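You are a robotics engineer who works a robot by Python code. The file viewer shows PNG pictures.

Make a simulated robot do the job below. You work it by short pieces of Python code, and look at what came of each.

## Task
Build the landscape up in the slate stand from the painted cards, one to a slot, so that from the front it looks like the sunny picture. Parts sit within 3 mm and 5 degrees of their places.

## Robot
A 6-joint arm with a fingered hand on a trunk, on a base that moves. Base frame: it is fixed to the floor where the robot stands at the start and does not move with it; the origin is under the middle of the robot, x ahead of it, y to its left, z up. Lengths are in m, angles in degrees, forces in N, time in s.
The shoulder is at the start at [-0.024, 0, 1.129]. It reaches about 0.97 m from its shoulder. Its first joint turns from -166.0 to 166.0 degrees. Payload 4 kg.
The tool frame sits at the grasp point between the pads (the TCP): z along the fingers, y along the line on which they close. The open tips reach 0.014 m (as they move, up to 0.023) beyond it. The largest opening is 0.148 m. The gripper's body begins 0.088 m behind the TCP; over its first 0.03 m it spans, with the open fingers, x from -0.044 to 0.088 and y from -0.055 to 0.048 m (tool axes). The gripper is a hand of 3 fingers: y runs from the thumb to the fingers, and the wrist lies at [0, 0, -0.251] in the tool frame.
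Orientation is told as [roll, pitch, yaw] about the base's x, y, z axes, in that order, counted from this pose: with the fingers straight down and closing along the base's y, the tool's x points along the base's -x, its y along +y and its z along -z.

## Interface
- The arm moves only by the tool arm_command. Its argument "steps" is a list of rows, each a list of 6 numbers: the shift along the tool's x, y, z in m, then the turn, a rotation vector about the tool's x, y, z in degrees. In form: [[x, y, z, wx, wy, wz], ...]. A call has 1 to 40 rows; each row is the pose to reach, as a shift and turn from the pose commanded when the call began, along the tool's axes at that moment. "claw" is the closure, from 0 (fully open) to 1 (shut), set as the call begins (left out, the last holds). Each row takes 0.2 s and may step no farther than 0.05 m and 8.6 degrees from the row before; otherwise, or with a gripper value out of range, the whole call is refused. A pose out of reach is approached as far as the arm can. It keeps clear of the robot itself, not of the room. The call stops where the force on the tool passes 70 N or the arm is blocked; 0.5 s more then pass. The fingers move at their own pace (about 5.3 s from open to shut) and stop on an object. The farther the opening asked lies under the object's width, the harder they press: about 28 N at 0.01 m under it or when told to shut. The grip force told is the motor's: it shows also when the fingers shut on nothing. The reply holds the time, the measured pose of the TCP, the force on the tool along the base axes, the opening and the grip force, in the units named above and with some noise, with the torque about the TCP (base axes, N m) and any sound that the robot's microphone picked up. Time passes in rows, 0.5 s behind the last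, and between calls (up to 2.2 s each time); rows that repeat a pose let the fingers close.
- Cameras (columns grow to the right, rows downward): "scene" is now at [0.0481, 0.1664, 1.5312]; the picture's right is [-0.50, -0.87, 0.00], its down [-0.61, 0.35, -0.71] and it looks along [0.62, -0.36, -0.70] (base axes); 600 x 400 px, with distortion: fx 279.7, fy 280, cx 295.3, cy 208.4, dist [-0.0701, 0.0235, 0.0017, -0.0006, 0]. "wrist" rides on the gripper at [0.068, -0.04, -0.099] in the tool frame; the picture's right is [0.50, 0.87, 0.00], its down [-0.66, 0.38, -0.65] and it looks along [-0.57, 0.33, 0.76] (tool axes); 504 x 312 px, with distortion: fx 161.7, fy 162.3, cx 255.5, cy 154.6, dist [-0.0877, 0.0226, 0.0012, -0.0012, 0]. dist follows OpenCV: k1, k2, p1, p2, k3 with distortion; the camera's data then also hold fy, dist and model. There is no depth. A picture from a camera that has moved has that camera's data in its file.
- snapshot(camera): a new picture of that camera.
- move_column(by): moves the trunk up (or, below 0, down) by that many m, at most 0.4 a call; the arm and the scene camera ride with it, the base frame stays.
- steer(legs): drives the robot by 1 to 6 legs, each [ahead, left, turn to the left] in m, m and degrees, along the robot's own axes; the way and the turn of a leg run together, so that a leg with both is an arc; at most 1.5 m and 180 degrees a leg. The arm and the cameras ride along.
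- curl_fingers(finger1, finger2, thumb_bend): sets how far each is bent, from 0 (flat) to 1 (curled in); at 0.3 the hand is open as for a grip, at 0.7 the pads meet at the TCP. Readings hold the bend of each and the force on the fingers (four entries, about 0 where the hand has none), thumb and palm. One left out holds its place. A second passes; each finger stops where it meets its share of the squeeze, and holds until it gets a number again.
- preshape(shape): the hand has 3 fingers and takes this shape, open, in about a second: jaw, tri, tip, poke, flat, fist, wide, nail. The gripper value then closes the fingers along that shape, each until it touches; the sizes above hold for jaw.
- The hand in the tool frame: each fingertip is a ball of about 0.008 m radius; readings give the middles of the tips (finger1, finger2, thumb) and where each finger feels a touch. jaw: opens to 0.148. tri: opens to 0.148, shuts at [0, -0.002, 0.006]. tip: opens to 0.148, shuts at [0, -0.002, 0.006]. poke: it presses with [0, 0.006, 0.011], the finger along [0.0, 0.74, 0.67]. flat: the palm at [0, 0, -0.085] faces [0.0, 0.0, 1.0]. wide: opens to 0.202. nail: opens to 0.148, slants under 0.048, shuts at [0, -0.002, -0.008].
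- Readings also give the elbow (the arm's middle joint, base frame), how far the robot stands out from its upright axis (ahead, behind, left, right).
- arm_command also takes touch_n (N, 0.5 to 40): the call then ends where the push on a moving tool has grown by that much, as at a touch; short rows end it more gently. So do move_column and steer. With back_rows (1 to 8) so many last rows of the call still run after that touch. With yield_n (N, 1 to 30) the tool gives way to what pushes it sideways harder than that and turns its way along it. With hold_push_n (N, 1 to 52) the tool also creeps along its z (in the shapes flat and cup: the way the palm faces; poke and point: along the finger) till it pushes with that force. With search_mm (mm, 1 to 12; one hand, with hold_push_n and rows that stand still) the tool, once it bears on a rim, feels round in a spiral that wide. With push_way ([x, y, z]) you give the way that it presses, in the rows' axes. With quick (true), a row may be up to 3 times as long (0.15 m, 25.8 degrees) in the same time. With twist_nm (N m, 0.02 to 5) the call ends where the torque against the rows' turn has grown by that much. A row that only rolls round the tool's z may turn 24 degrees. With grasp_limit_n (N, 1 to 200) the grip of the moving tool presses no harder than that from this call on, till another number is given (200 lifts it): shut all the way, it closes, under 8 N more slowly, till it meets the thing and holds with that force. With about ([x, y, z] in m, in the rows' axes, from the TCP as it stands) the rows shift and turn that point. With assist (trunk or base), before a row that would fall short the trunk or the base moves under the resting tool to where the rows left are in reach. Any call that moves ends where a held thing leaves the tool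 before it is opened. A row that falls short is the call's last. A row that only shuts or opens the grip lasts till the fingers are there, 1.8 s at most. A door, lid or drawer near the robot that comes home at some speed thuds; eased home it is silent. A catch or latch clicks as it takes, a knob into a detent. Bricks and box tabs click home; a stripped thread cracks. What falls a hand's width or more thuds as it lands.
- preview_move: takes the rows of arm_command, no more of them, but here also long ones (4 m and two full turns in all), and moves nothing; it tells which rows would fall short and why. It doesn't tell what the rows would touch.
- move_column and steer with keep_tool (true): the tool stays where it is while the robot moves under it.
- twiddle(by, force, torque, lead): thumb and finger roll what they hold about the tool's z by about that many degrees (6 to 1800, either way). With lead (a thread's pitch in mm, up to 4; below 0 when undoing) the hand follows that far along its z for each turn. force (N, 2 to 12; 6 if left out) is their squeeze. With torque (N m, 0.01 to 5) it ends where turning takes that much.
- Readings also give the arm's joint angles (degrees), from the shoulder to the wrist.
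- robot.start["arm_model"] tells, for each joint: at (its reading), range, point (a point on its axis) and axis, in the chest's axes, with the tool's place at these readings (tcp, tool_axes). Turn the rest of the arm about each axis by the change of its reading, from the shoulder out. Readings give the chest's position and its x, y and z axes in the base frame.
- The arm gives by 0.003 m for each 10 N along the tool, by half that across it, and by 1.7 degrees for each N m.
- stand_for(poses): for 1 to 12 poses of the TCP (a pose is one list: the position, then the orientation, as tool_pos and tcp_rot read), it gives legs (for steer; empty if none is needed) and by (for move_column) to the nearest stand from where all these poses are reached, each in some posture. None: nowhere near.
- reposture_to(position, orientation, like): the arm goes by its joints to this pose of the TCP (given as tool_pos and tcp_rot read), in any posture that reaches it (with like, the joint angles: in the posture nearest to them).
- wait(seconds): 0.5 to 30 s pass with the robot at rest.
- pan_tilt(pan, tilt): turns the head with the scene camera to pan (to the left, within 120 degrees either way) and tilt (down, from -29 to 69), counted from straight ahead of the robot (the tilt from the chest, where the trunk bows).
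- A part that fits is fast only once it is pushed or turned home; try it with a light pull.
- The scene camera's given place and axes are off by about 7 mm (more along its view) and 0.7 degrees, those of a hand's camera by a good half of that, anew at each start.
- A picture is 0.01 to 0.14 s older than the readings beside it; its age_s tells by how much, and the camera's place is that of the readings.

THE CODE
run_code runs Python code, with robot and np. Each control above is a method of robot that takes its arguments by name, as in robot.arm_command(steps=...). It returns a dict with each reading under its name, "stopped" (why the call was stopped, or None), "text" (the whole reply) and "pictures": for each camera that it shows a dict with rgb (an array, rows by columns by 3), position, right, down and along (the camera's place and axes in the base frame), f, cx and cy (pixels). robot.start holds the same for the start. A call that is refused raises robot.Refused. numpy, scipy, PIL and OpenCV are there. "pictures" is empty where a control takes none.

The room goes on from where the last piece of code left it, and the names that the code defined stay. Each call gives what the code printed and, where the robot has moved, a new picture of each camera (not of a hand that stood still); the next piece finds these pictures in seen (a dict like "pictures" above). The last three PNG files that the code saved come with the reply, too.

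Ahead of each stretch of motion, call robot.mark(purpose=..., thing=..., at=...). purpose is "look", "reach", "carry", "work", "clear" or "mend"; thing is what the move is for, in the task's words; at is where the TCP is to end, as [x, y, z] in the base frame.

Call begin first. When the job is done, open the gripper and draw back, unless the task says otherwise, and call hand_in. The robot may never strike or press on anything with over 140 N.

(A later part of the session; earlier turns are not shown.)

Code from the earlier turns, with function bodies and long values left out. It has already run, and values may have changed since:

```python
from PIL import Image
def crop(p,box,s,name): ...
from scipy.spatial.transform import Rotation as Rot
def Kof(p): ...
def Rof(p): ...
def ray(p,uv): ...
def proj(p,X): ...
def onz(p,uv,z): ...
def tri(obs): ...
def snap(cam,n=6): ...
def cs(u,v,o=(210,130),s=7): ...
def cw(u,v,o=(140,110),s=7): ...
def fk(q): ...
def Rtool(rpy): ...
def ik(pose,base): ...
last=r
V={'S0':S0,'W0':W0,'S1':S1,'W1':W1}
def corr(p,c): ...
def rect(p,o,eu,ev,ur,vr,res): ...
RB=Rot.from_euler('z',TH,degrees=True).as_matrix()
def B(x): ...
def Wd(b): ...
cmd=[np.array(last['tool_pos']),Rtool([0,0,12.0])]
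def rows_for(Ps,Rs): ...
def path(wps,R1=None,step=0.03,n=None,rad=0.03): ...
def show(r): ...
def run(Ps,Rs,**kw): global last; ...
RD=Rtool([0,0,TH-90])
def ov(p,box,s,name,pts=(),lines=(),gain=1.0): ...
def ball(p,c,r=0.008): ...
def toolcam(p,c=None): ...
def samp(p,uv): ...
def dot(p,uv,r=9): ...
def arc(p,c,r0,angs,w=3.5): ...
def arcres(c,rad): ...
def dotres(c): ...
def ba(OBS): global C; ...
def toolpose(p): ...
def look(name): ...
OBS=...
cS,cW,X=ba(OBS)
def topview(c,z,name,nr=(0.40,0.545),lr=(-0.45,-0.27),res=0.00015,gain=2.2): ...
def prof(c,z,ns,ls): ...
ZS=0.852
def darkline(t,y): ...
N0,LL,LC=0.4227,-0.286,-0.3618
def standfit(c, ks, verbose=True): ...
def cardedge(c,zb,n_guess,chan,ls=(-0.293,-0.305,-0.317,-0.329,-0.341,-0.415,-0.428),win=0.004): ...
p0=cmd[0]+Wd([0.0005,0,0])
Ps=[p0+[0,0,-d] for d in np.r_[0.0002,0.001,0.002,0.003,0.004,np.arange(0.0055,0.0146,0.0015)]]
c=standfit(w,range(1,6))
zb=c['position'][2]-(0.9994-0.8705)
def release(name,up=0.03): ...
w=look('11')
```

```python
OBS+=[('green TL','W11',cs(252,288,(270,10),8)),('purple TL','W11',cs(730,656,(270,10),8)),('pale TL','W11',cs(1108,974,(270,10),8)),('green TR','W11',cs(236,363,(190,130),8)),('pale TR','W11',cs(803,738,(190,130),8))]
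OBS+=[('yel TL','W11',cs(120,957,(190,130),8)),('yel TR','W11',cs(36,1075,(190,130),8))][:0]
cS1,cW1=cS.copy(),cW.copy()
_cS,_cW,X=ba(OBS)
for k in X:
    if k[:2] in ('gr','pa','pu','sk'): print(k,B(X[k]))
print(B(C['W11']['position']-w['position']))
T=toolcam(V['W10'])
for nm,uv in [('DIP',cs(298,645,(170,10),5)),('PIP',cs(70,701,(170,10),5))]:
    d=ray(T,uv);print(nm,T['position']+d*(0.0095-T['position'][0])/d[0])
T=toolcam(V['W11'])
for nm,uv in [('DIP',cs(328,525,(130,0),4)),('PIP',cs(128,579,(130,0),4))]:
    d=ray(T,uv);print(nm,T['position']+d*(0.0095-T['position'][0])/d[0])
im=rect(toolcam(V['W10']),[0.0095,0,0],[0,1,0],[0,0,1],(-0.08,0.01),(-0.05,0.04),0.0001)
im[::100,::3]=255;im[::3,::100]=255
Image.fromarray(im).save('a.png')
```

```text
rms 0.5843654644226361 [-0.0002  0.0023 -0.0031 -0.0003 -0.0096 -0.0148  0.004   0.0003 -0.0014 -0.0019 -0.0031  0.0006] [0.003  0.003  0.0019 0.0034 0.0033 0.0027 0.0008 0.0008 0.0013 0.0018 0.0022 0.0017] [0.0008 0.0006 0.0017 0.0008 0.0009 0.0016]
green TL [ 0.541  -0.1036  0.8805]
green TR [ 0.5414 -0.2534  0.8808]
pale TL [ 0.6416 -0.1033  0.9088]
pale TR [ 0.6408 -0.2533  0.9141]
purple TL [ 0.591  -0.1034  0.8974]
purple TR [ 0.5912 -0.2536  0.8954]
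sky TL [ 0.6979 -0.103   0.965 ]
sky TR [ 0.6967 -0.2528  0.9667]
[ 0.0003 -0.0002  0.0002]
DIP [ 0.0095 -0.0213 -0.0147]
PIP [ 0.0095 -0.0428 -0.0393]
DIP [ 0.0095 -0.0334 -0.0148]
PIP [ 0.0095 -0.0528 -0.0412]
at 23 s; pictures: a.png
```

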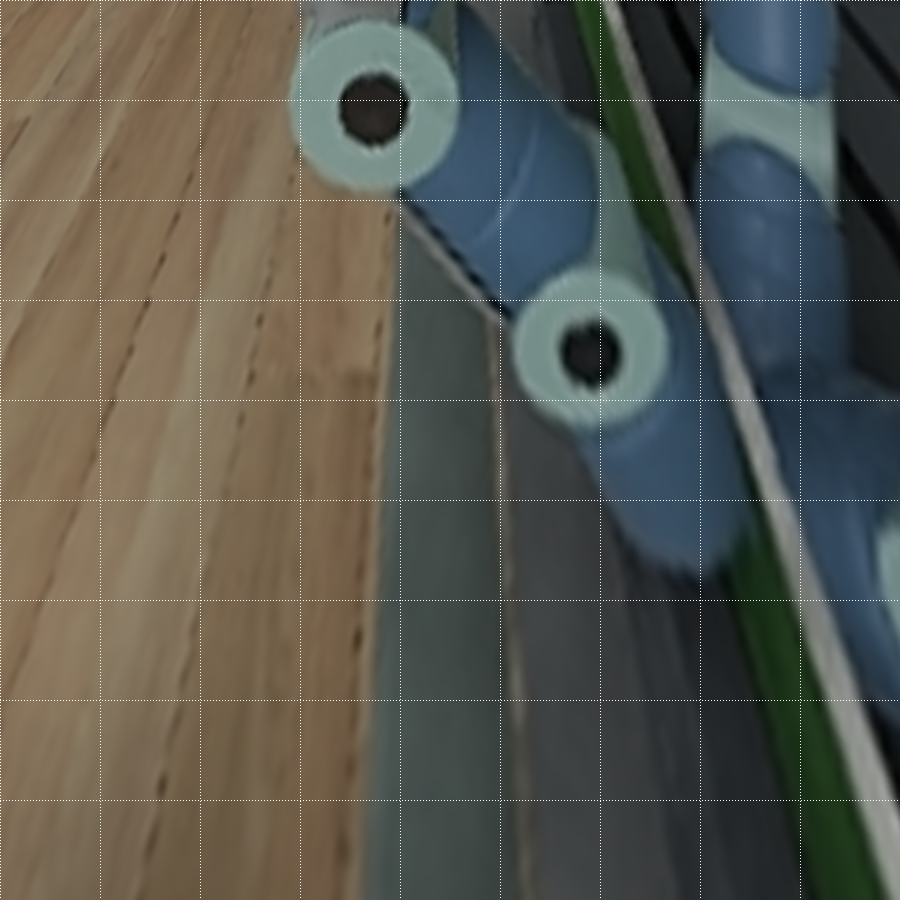

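```python
def grasp(tag,b,R=None):
    global HB,ZG
    R=RD if R is None else R
    r1=run(*path([Wd(b)],R,step=0.012))
    assert not r1['stopped'] and np.linalg.norm(r1['force'])<2.5
    r2=run([cmd[0].copy()],[R],claw=1.0,grasp_limit_n=15)
    w=look(tag);ZG=np.mean([r1['tool_pos'][2],r2['tool_pos'][2],toolpose(V['W'+tag])[0][2]]);HB=ZG-0.8406;print('HB',HB)
    return r2
r=grasp('12',[0.544,-0.1797,0.884])
ov(V['W12'],(170,10,370,220),5,'c.png')
assert r['grasp_force']>10 and r['finger forces'][4]>8 and 0.002<r['grip_width']<0.008
robot.mark(purpose="carry",thing="green card",at=[float(v) for v in Wd([0.4452,-0.3605,0.888])])
z0=cmd[0][2]
r=run(*path([cmd[0]+[0,0,0.042],Wd([0.4452,-0.3607,z0+0.042]),Wd([0.4452,-0.3607,z0+0.018])],RD,step=0.022,rad=0.016))
def meas(tag,k,chan,win=0.005):
    global w,c,zb
    w=look(tag);c=standfit(w,range(k+1,6)) if k<5 else w
    zb=c['position'][2]-0.1007-HB;print('zb',zb,'cam',B(c['position']),'target front',N0+0.02*k-0.0015)
    e=cardedge(c,max(zb,ZS),N0+0.02*k-0.0015,chan,win=win)
    topview(c,ZS,'a.png',nr=(0.405+.02*k,0.475+.02*k),lr=(-0.35,-0.27),res=0.00007,gain=1.7);topview(c,ZS,'b.png',nr=(0.39+.02*k,0.48+.02*k),lr=(-0.47,-0.27),gain=1.7)
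    return e
meas('13',1,[0,1,-1]);
```

```text
t 24.0 stop None | B [ 0.5439 -0.1786  0.883 ] cmdB [ 0.544  -0.1797  0.884 ] rot [-0.1, 0.1, -77.1] | F [-0.6 -1.3  0.1] M [ 0.02 -0.   -0.03] | w 0.0298 gf 0.1 [0.0, 0.0, 0.0, 0.0, 0.1, 0.0] [[0.0202, 0.0106, 0.0061], [-0.0197, 0.0111, 0.0065], [-0.0002, -0.0225, 0.0061]]
["joints allow a turn about the tool's z of: [150.0, -190.0]"]
t 25.5 stop None | B [ 0.5439 -0.1785  0.883 ] cmdB [ 0.544  -0.1797  0.884 ] rot [0.0, 0.1, -77.1] | F [ 0.6 -0.1  0.7] M [-0.   -0.01  0.02] | w 0.0042 gf 14.7 [0.0, 0.0, 0.1, 0.0, 11.7, 0.1] [[0.0065, 0.0041, 0.0052], [-0.0057, 0.0044, 0.0041], [0.0004, -0.0108, 0.0052]]
['mean force: [0.18, -0.02, 0.07]', 'touch: [-, -, [-0.0004, -0.0051, 0.0047]]', "joints allow a turn about the tool's z of: [150.0, -190.0]"]
tool by cam [ 0.5438 -0.1789  0.8841] [0.17 0.08 0.18]
HB 0.042782148279268406
t 29.2 stop None | B [ 0.4463 -0.3593  0.9014] cmdB [ 0.4452 -0.3607  0.902 ] rot [-0.1, 0.1, -77.1] | F [-0.4 -0.7  0.4] M [0.02 0.01 0.01] | w 0.0035 gf 14.6 [0.0, 0.0, 0.0, 0.0, 13.2, 0.1] [[0.0065, 0.0041, 0.0052], [-0.0046, 0.0036, 0.0055], [-0.0005, -0.0087, 0.0055]]
['touch: [-, -, [-0.0006, -0.0041, 0.0052]]', "joints allow a turn about the tool's z of: [180.0, -160.0]"]
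tool by cam [ 0.4468 -0.3603  0.9021] [0.12 0.03 0.23]
standfit 31 7 [-0.8371 -0.8451  0.3123 -3.3079] rms 0.47
zb 0.860232772255037 cam [ 0.4091 -0.2905  1.0037] target front 0.44120000000000004
[[-293.   -305.   -317.   -329.   -341.   -415.   -428.  ]
 [ 441.7   441.5   441.5   441.4   441.4   440.4   441.2 ]
 [  12.4    10.82    9.8     8.85    9.05    4.81    5.8 ]]
at 29 s; pictures: scene, wrist, c.png, a.png, b.png
```

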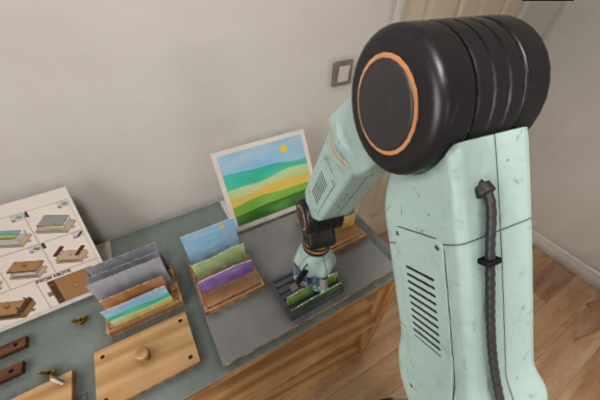

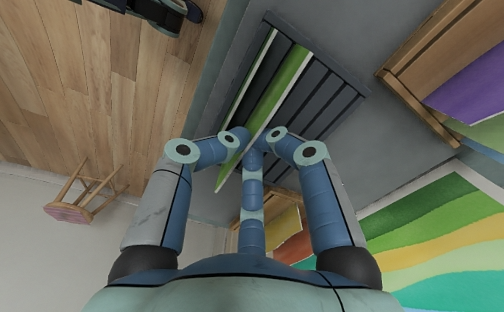

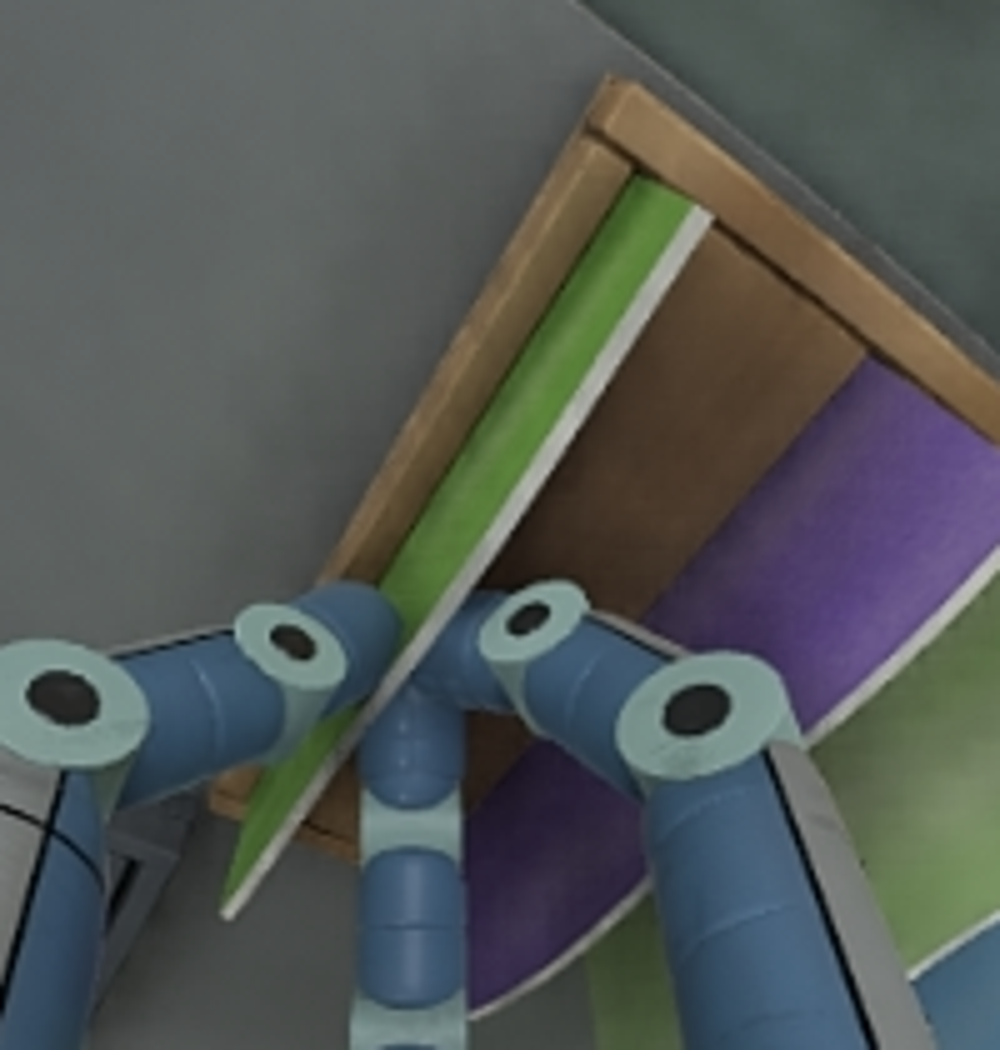

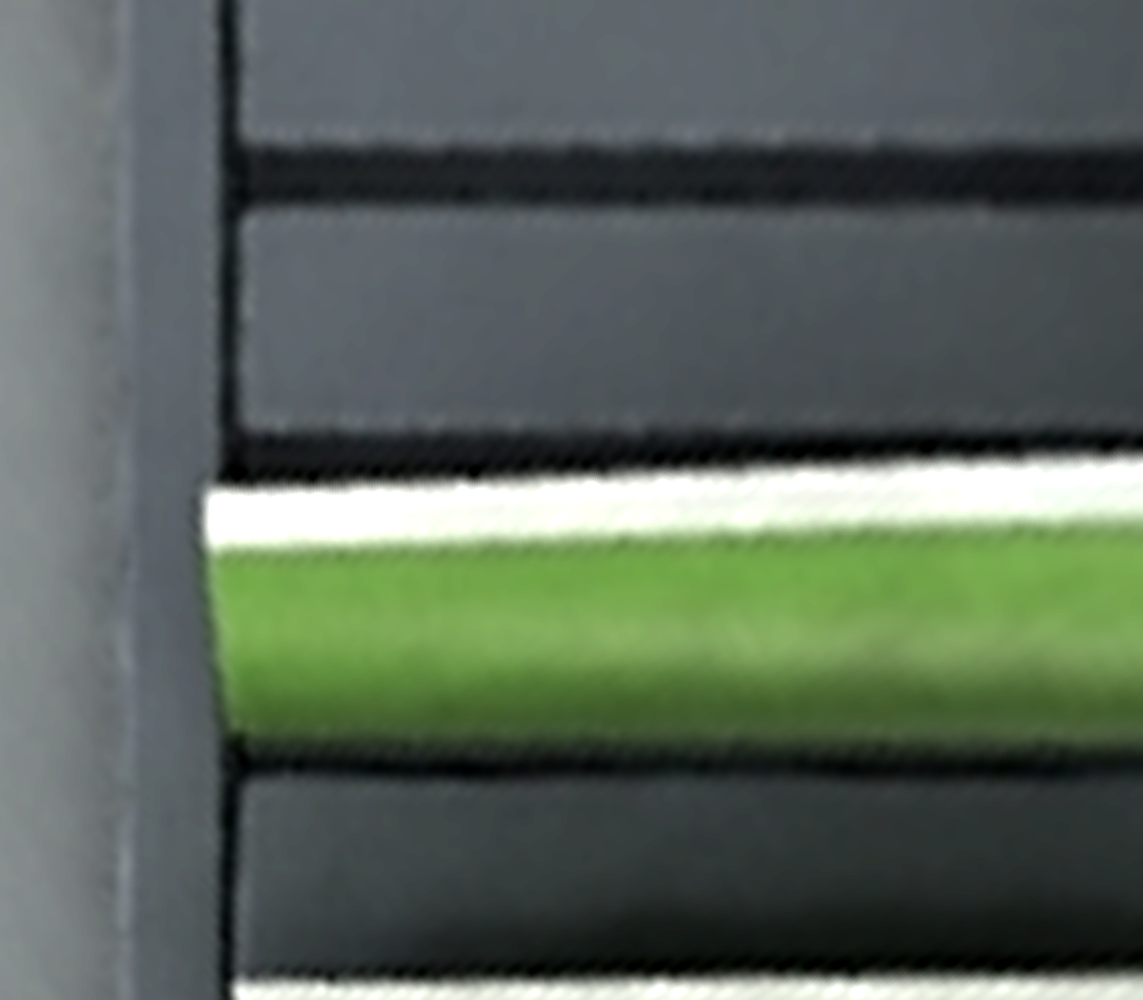

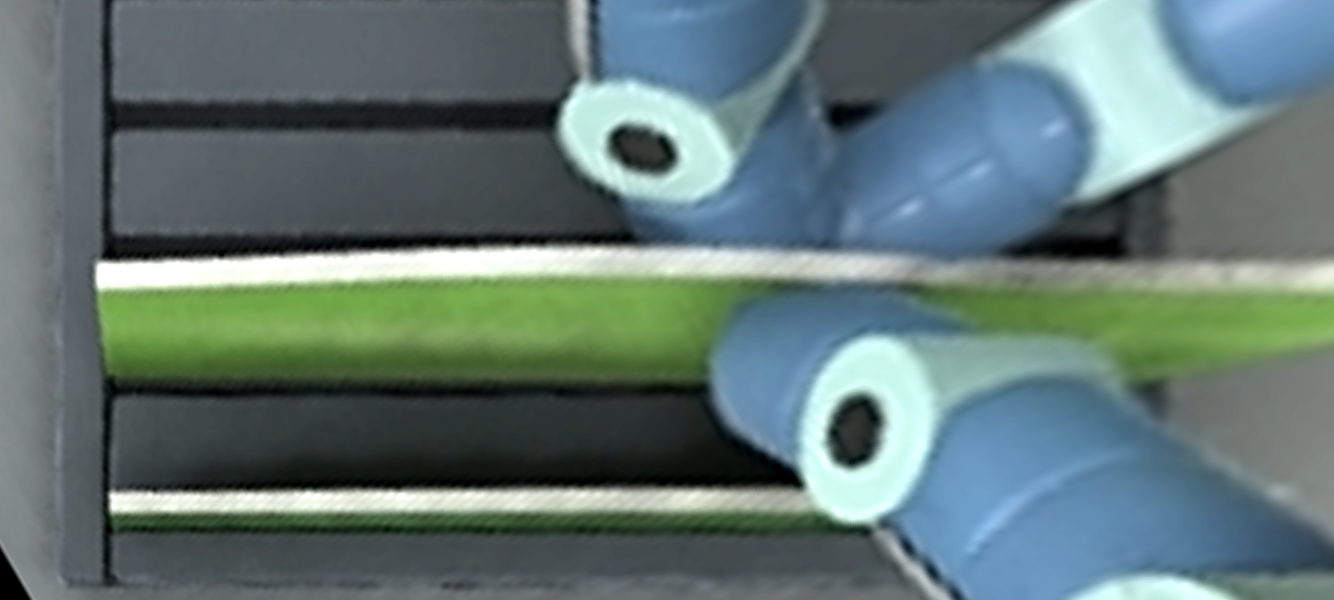

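```python
def Rb(deg): return RB@Rot.from_rotvec(np.radians(deg)).as_matrix()@RB.T
def insert(dn,dl,gap,rot=(0,0,0),touch=3):
    p0=cmd[0]+Wd([dn,dl,0]);R=Rb(rot)@cmd[1]
    a=max(gap-0.002,0.0002)
    ds=np.r_[np.linspace(0,a,int(np.ceil(a/0.003))+1)[1:],a+np.arange(0.001,0.0045,0.001),a+0.004+np.arange(0.0015,0.0106,0.0015)]
    return run([p0+[0,0,-d] for d in ds],[R]*len(ds),touch_n=touch)
r=insert(-0.0001,-0.0001,zb-ZS,(0,0,0.15))
meas('14',1,[0,1,-1]);ov(w,(170,10,370,220),5,'c.png',gain=1.5)
```

```text
t 32.2 stop stopped in row 13: the force on the tool changed by as much as was asked; the commanded pose now lies on the row's line, as far along as the tool got | B [ 0.4455 -0.3594  0.8869] cmdB [ 0.4455 -0.3594  0.8869] rot [-0.1, 0.1, -77.1] | F [ 0.  -0.3  0.4] M [-0.04  0.04 -0.01] | w 0.0035 gf 14.8 [0.0, 0.1, 0.0, 0.0, 13.4, 0.0] [[0.0065, 0.0041, 0.0052], [-0.0046, 0.0036, 0.0055], [-0.0005, -0.0087, 0.0055]]
['touch: [-, -, [0.0001, -0.0033, 0.0049]]', "joints allow a turn about the tool's z of: [180.0, -160.0]", "stopped in row 13: the force on the tool changed by as much as was asked; the commanded pose now lies on the row's line, as far along as the tool got"]
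tool by cam [ 0.4449 -0.3602  0.887 ] [0.07 0.06 0.15]
standfit 38 7 [ 0.4124 -1.1068  0.7701 -3.0325] rms 0.48
zb 0.8452367525699754 cam [ 0.4088 -0.2906  0.9887] target front 0.44120000000000004
[[-293.   -305.   -317.   -329.   -341.   -415.   -428.  ]
 [ 440.9   440.9   440.8   440.9   440.8   445.1   440.9 ]
 [  12.44   11.58   10.08    8.98    8.96    7.      6.35]]
at 32 s; pictures: scene, wrist, a.png, b.png, c.png
```

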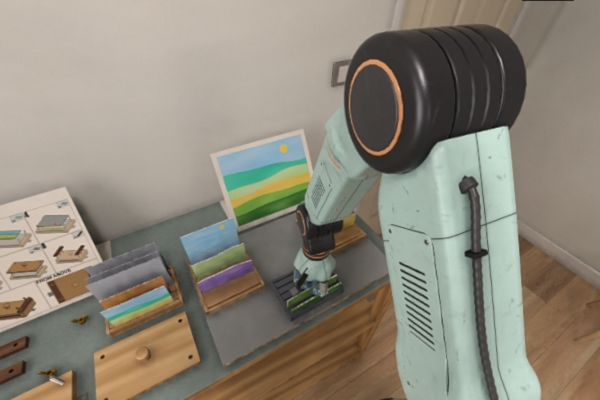

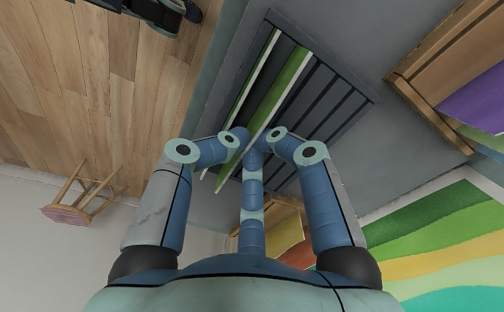

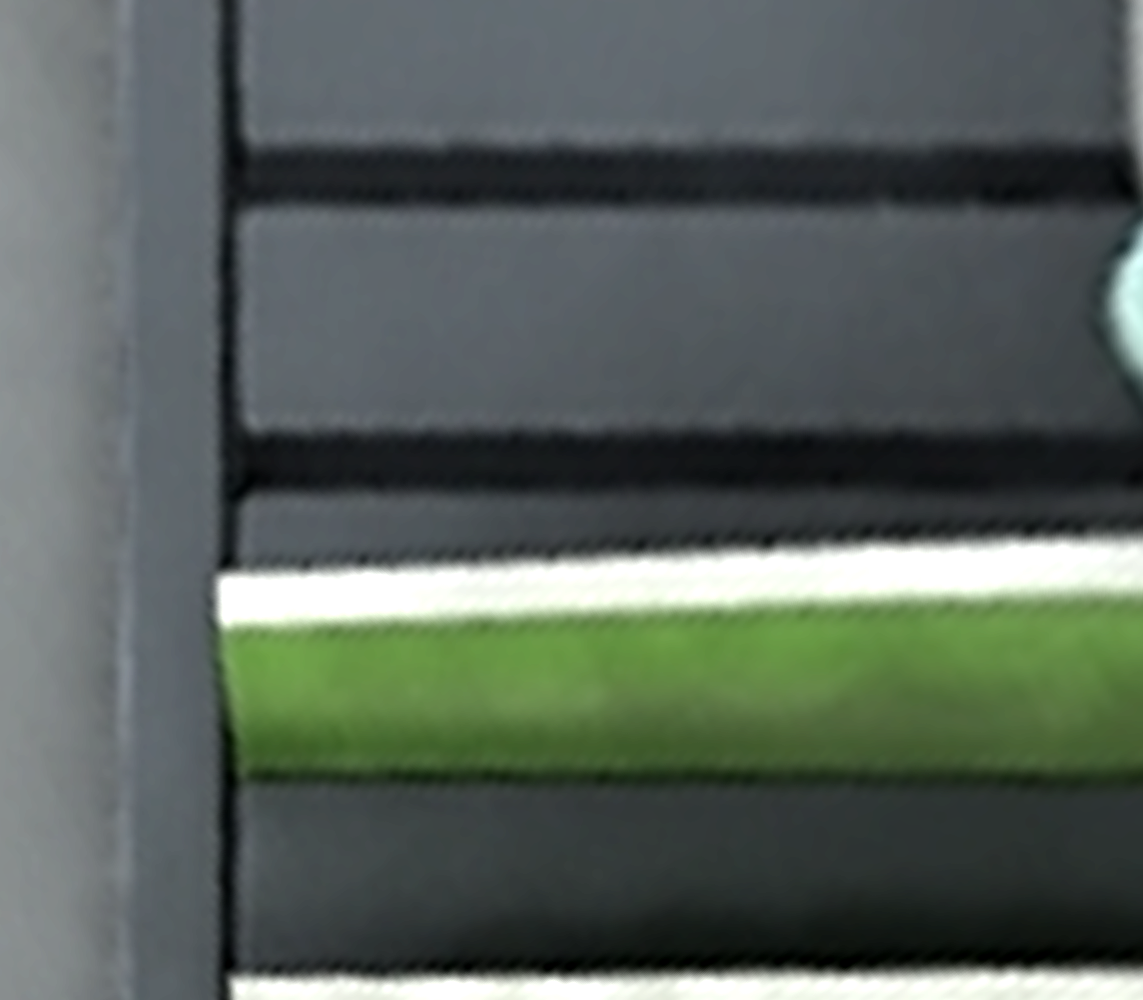

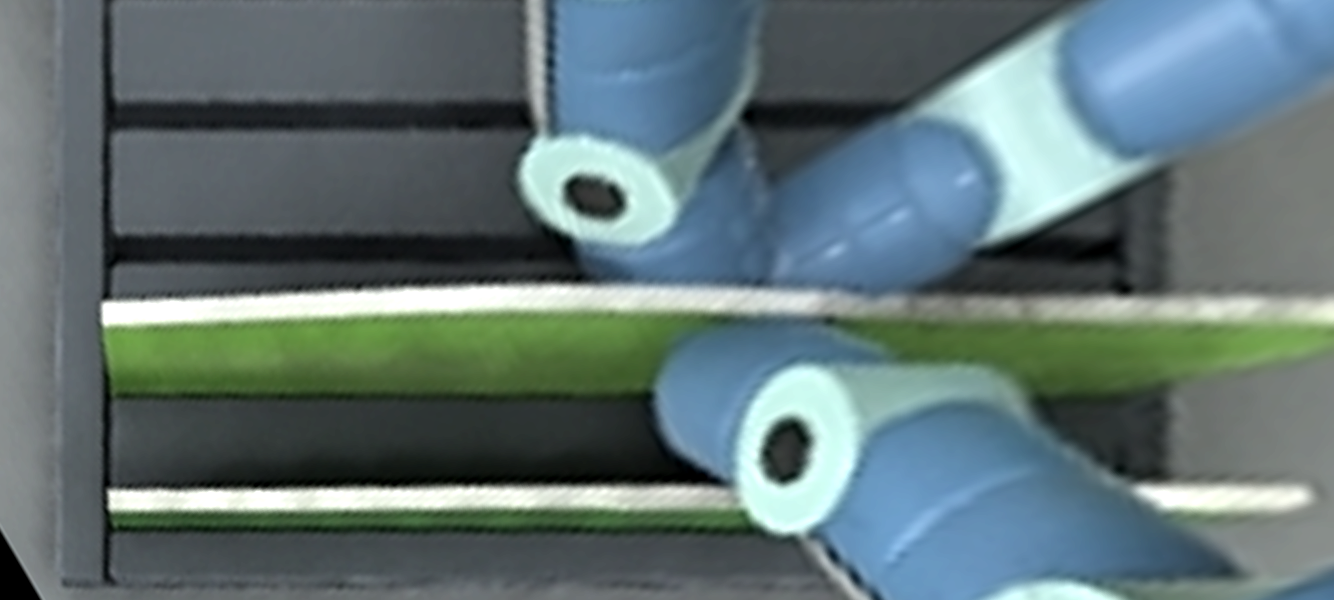

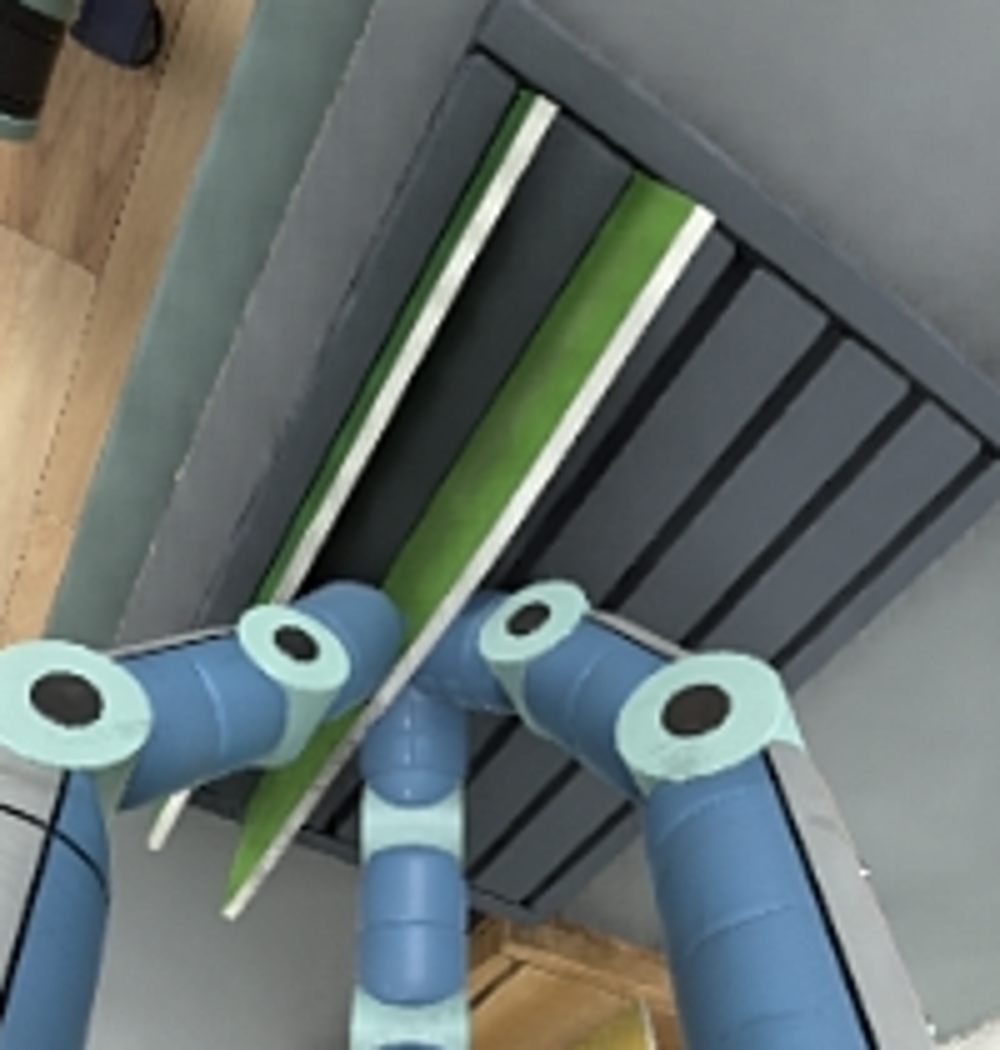

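```python
def release(name,up=0.03):
    robot.mark(purpose="clear",thing=name,at=[float(v) for v in cmd[0]+[0,0,up]])
    run([cmd[0].copy()],[cmd[1]],claw=0.89)
release("green card")
g=np.array([0.5949,-0.541,0.9])
robot.mark(purpose="reach",thing="yellow card",at=[float(v) for v in Wd(g)])
r=run(*path([cmd[0]+[0,0,0.05],Wd(g+[0,0,0.046]),Wd(g)],RD,step=0.028,rad=0.022),claw=0.8)
w=look('15')
ov(w,(170,10,400,240),5,'a.png',pts=[X[k] for k in X if k[:2] in('ye','re','te')])
ov(w,(270,100,504,312),4,'b.png',pts=[X[k] for k in X if k[:2] in('ye','re','te')])
crop(V['S15'],(260,190,380,330),7,'c.png')
```

```text
t 33.5 stop None | B [ 0.4456 -0.3593  0.8867] cmdB [ 0.4455 -0.3594  0.8869] rot [0.0, 0.1, -77.1] | F [0.6 0.1 0.6] M [0.03 0.02 0.  ] | w 0.0165 gf 0.0 [0.0, 0.0, 0.1, 0.1, 0.0, 0.0] [[0.0135, 0.008, 0.0059], [-0.0137, 0.0082, 0.0064], [0.0, -0.0157, 0.0061]]
['mean force: [0.11, 0.14, 0.37]', "joints allow a turn about the tool's z of: [180.0, -160.0]"]
t 37.0 stop None | B [ 0.5947 -0.5423  0.8989] cmdB [ 0.5949 -0.541   0.9   ] rot [-0.1, 0.2, -77.1] | F [0.4 0.5 0. ] M [0. 0. 0.] | w 0.0294 gf 0.0 [0.1, 0.1, 0.1, 0.0, 0.1, 0.0] [[0.0205, 0.0125, 0.0058], [-0.0194, 0.0102, 0.0058], [-0.0002, -0.0218, 0.0065]]
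["joints allow a turn about the tool's z of: [200.0, -140.0]"]
tool by cam [ 0.5951 -0.5429  0.9002] [0.21 0.11 0.16]
at 37 s; pictures: scene, wrist, a.png, b.png, c.png
```

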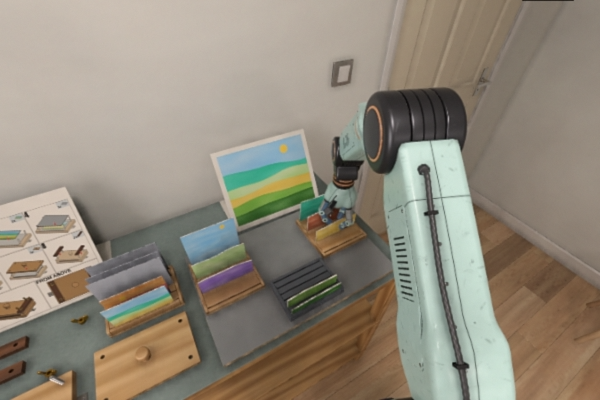

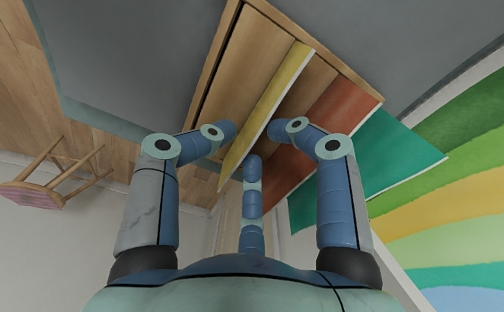

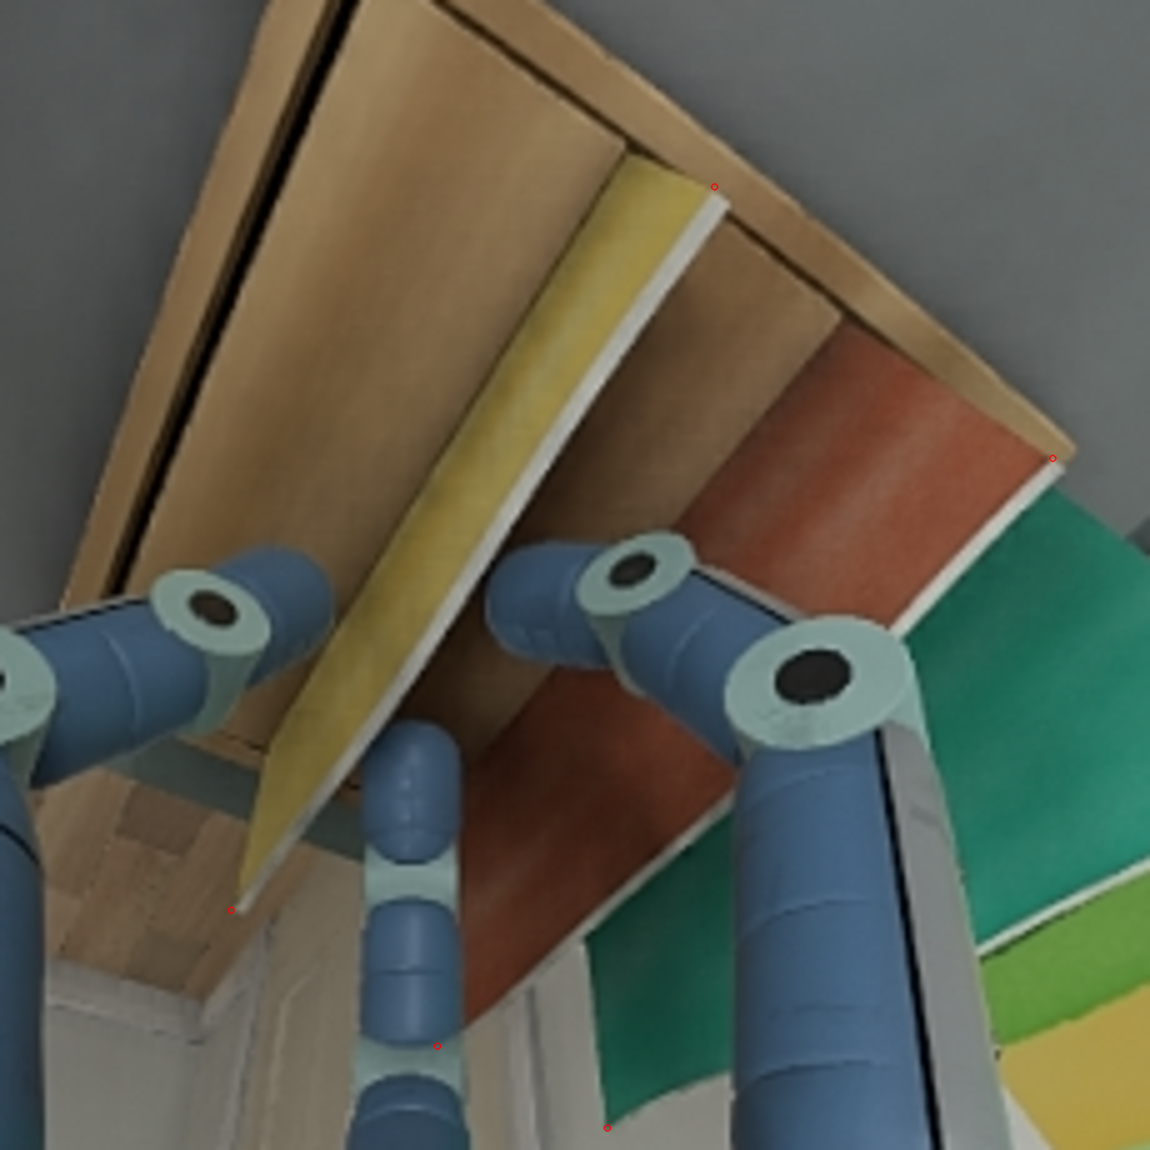

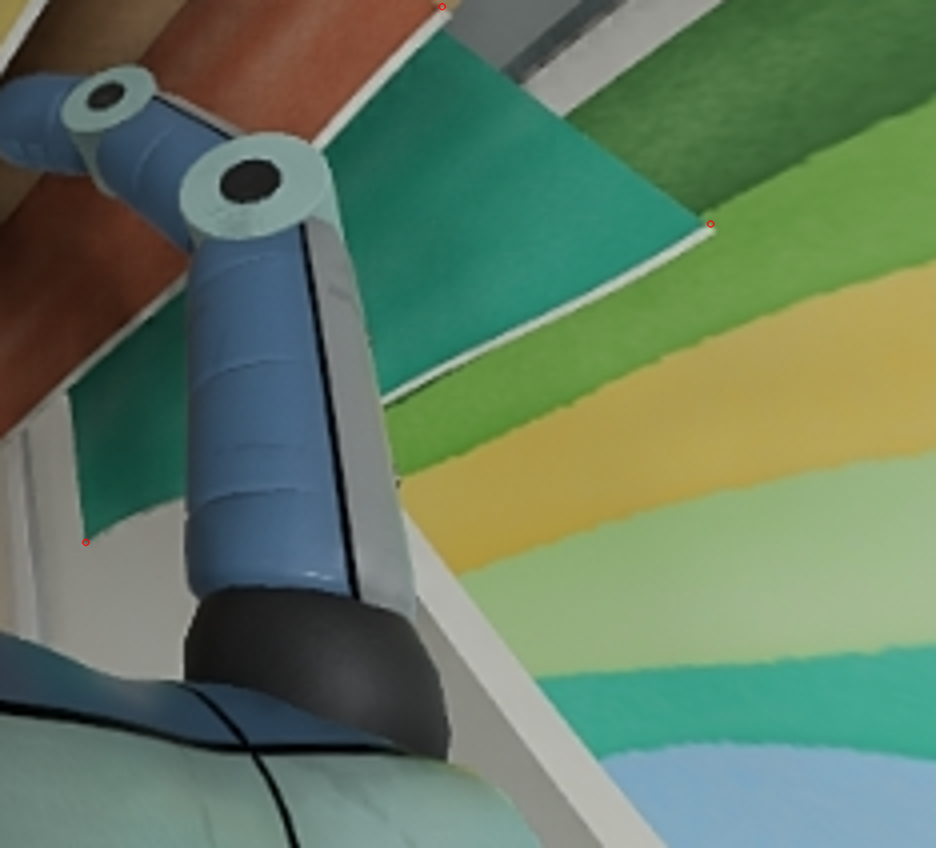

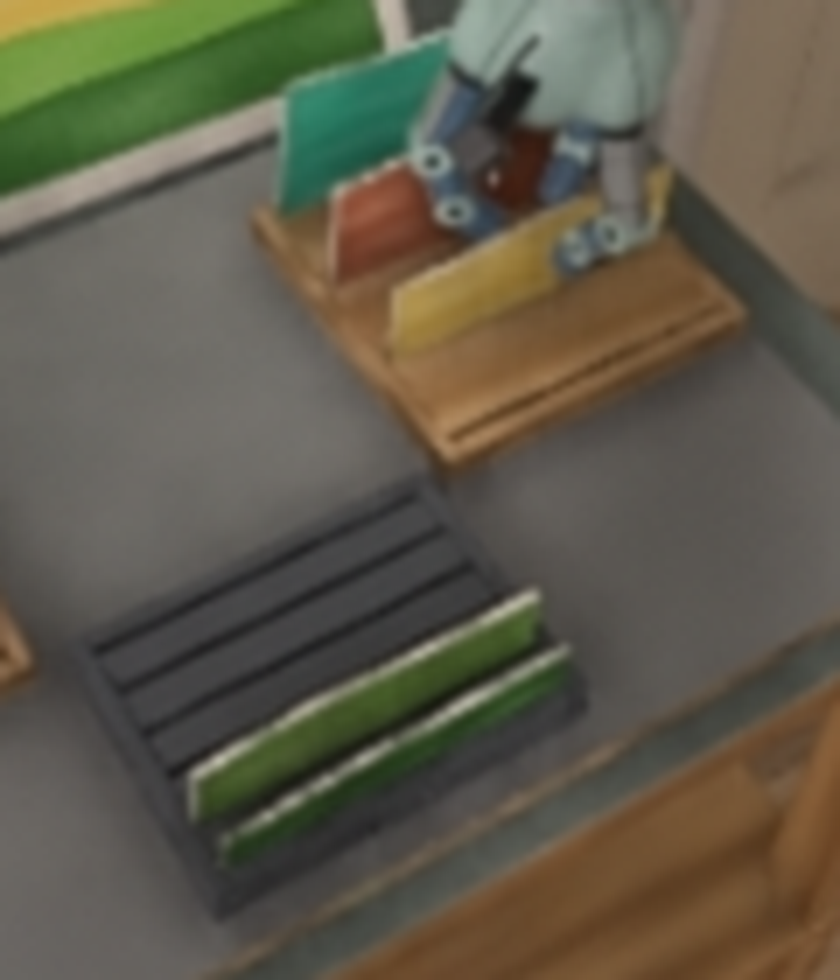

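```python
OBS+=[('yel TL','W15',cs(722,198,(170,10),5)),('yel TR','W15',cs(239,913,(170,10),5)),('red TL','W15',cs(1060,466,(170,10),5)),('teal TR','W15',cs(607,1128,(170,10),5)),('teal TL','W15',cs(713,229,(270,100),4))]
def close(tag,d=(0,0,0)):
    global HB,ZG
    z1=last['tool_pos'][2];p=cmd[0]+Wd(d)
    r2=run([p,p] if np.any(d) else [p],[cmd[1]]*2,claw=1.0,grasp_limit_n=15)
    w=look(tag);ZG=np.mean([z1+d[2],r2['tool_pos'][2],toolpose(V['W'+tag])[0][2]]);HB=ZG-0.8406;print('HB',HB)
    ov(w,(170,10,370,220),5,'c.png')
    assert r2['grasp_force']>10 and r2['finger forces'][4]>8 and 0.002<r2['grip_width']<0.008
    return r2
r=close('16',(0.0004,0.0008,0))
def carry(name,n,l,lift=0.04,hover=0.016,R=None):
    z0=cmd[0][2]
    robot.mark(purpose="carry",thing=name,at=[float(v) for v in Wd([n,l,z0+0.004])])
    return run(*path([cmd[0]+[0,0,lift],Wd([n,l,z0+lift]),Wd([n,l,z0+hover])],RD if R is None else R,step=0.022,rad=0.016))
r=carry("yellow card",0.4652,-0.3615)
meas('17',2,[0.5,0.5,-1]);
```

```text
t 38.7 stop None | B [ 0.595  -0.5418  0.9004] cmdB [ 0.5953 -0.5402  0.9   ] rot [0.0, 0.1, -77.1] | F [-0.5  0.2 -0.2] M [-0.04 -0.02 -0.06] | w 0.0035 gf 14.4 [0.1, 0.0, 0.1, 0.0, 14.1, 0.1] [[0.0048, 0.003, 0.0055], [-0.0066, 0.0026, 0.0039], [0.0009, -0.0101, 0.0049]]
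['touch: [-, -, [0.0002, -0.0052, 0.0052]]', "joints allow a turn about the tool's z of: [200.0, -140.0]"]
tool by cam [ 0.5952 -0.5434  0.9001] [ 0.09 -0.09  0.14]
HB 0.05918762633471164
t 42.5 stop None | B [ 0.4655 -0.362   0.9157] cmdB [ 0.4652 -0.3615  0.916 ] rot [0.1, 0.0, -77.2] | F [ 0.5 -0.2  0.3] M [ 0.01 -0.    0.02] | w 0.0026 gf 14.6 [0.1, 0.1, 0.0, 0.0, 13.6, 0.0] [[0.0048, 0.003, 0.0055], [-0.0066, 0.0026, 0.0039], [0.0009, -0.0101, 0.0049]]
['touch: [-, -, [-0.0003, -0.0061, 0.0052]]', "joints allow a turn about the tool's z of: [180.0, -160.0]"]
tool by cam [ 0.4646 -0.3628  0.9147] [ 0.04 -0.11  0.03]
standfit 22 5 [ 0.2288 -0.7065  1.0747 -0.2665] rms 0.48
zb 0.8569147306437149 cam [ 0.4281 -0.2926  1.0168] target front 0.4612
[[-293.   -305.   -317.   -329.   -341.   -415.   -428.  ]
 [ 460.8   460.7   460.7   460.5   460.5   457.    462.1 ]
 [  11.31   10.19    8.74    8.02    6.77    0.68    4.93]]
at 43 s; pictures: scene, wrist, c.png, a.png, b.png
```

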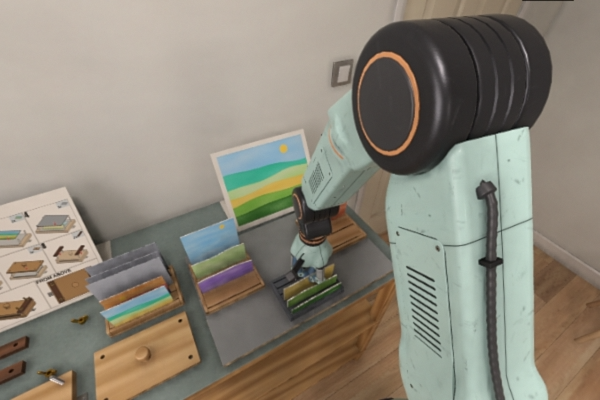

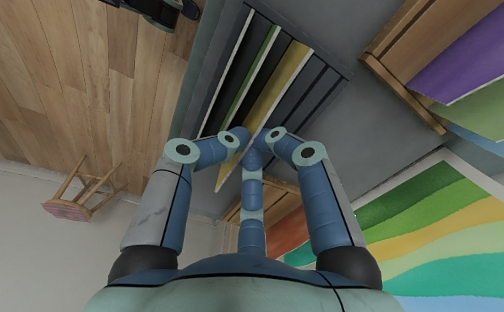

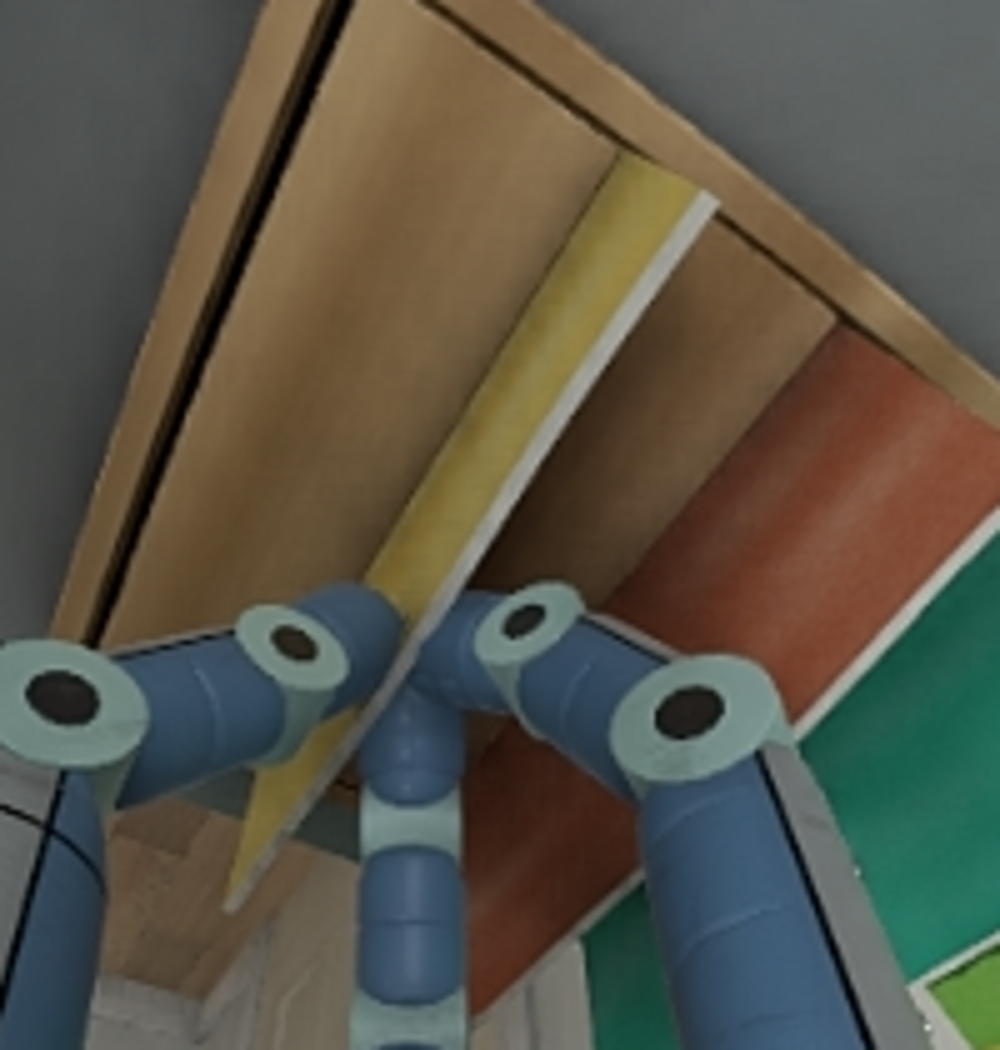

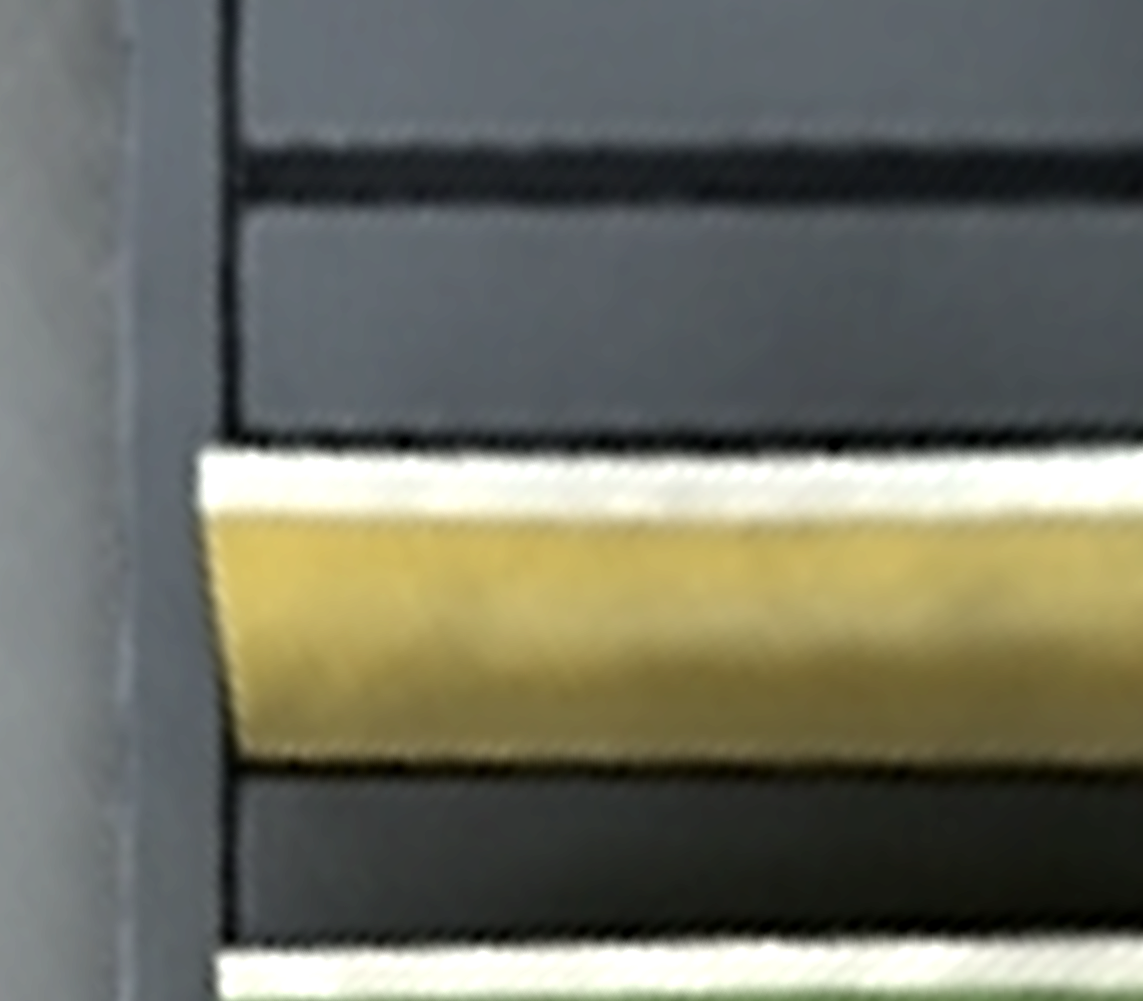

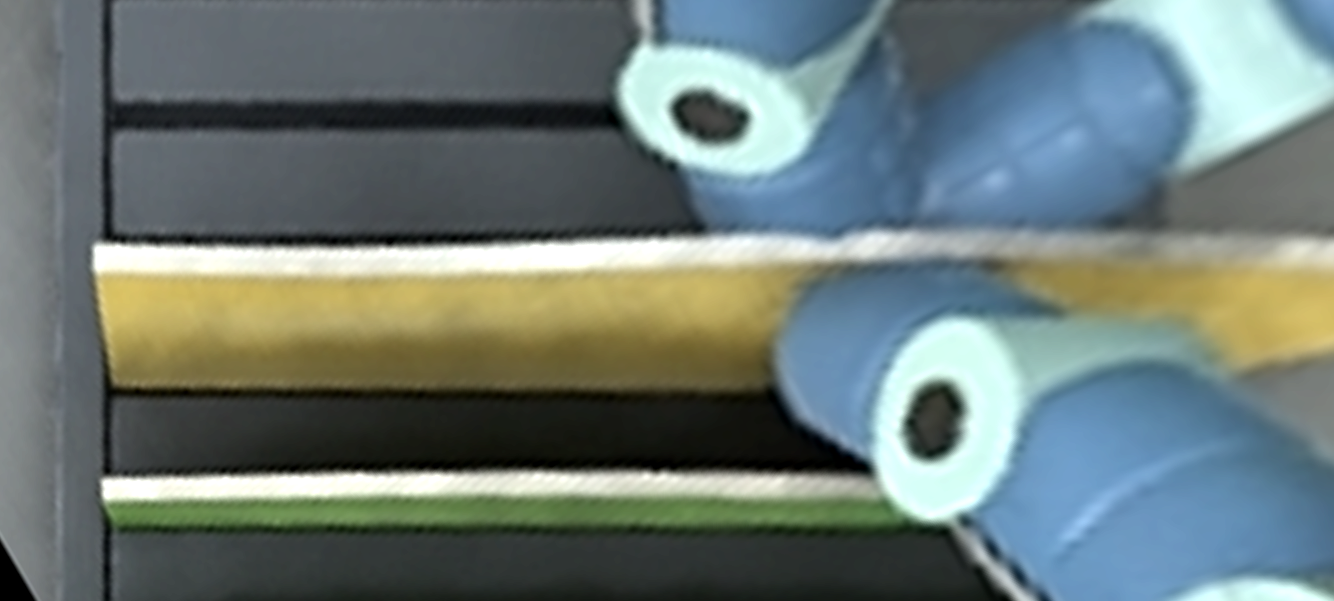

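```python
def fine(k,chan=(0.3,0.59,0.11),lend=-0.385,win=0.003,n=None):
    e=cardedge(c,max(zb,ZS),N0+0.02*k-0.0015 if n is None else n,chan,ls=np.arange(-0.294,lend,-0.008),win=win)
    pf=np.polyfit(e[:,0]-LC*1e3,e[:,1],1);print('dn needed mm',(N0+0.02*k-0.0015)*1e3-pf[1],'yaw needed',np.degrees(pf[0]))
fine(2)
```

```text
[[-294.   -302.   -310.   -318.   -326.   -334.   -342.   -350.   -358.   -366.   -374.   -382.  ]
 [ 460.9   460.9   460.8   460.8   460.8   460.7   460.6   460.6   460.6   460.5   460.4   460.5 ]
 [  34.51   32.13   29.03   27.12   24.64   23.76   23.71   23.14   23.82   20.06   19.81   14.02]]
dn needed mm 0.6571066433568262 yaw needed 0.31803164327626454
at 43 s; pictures: none, as the robot has not moved
```

```python
r=insert(0.0007,0.0005,zb-ZS,(0,0,0.3))
meas('18',2,[0.5,0.5,-1]);ov(w,(170,10,370,220),5,'c.png',gain=1.5)
```

```text
t 45.1 stop stopped in row 10: the force on the tool changed by as much as was asked; the commanded pose now lies on the row's line, as far along as the tool got | B [ 0.4663 -0.3619  0.904 ] cmdB [ 0.4663 -0.3619  0.904 ] rot [0.0, 0.0, -77.2] | F [-0.3 -1.2  0.5] M [-0.03 -0.   -0.02] | w 0.0026 gf 15.2 [0.0, 0.0, 0.1, 0.0, 14.0, 0.0] [[0.0048, 0.003, 0.0055], [-0.005, 0.003, 0.0045], [0.0009, -0.0101, 0.0049]]
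['touch: [-, -, [0.0001, -0.0048, 0.0055]]', "joints allow a turn about the tool's z of: [180.0, -160.0]", "stopped in row 10: the force on the tool changed by as much as was asked; the commanded pose now lies on the row's line, as far along as the tool got"]
tool by cam [ 0.4655 -0.3617  0.9035] [-0.06  0.01  0.12]
standfit 28 5 [ 0.9977 -2.0325  0.4313 -3.6   ] rms 0.88
zb 0.8451294371359054 cam [ 0.4297 -0.2927  1.005 ] target front 0.4612
[[-293.   -305.   -317.   -329.   -341.   -415.   -428.  ]
 [ 460.9   460.9   460.9   461.1   461.    459.5   463.5 ]
 [  10.72    9.98    8.71    7.67    6.81    2.83    4.98]]
at 45 s; pictures: scene, wrist, a.png, b.png, c.png
```

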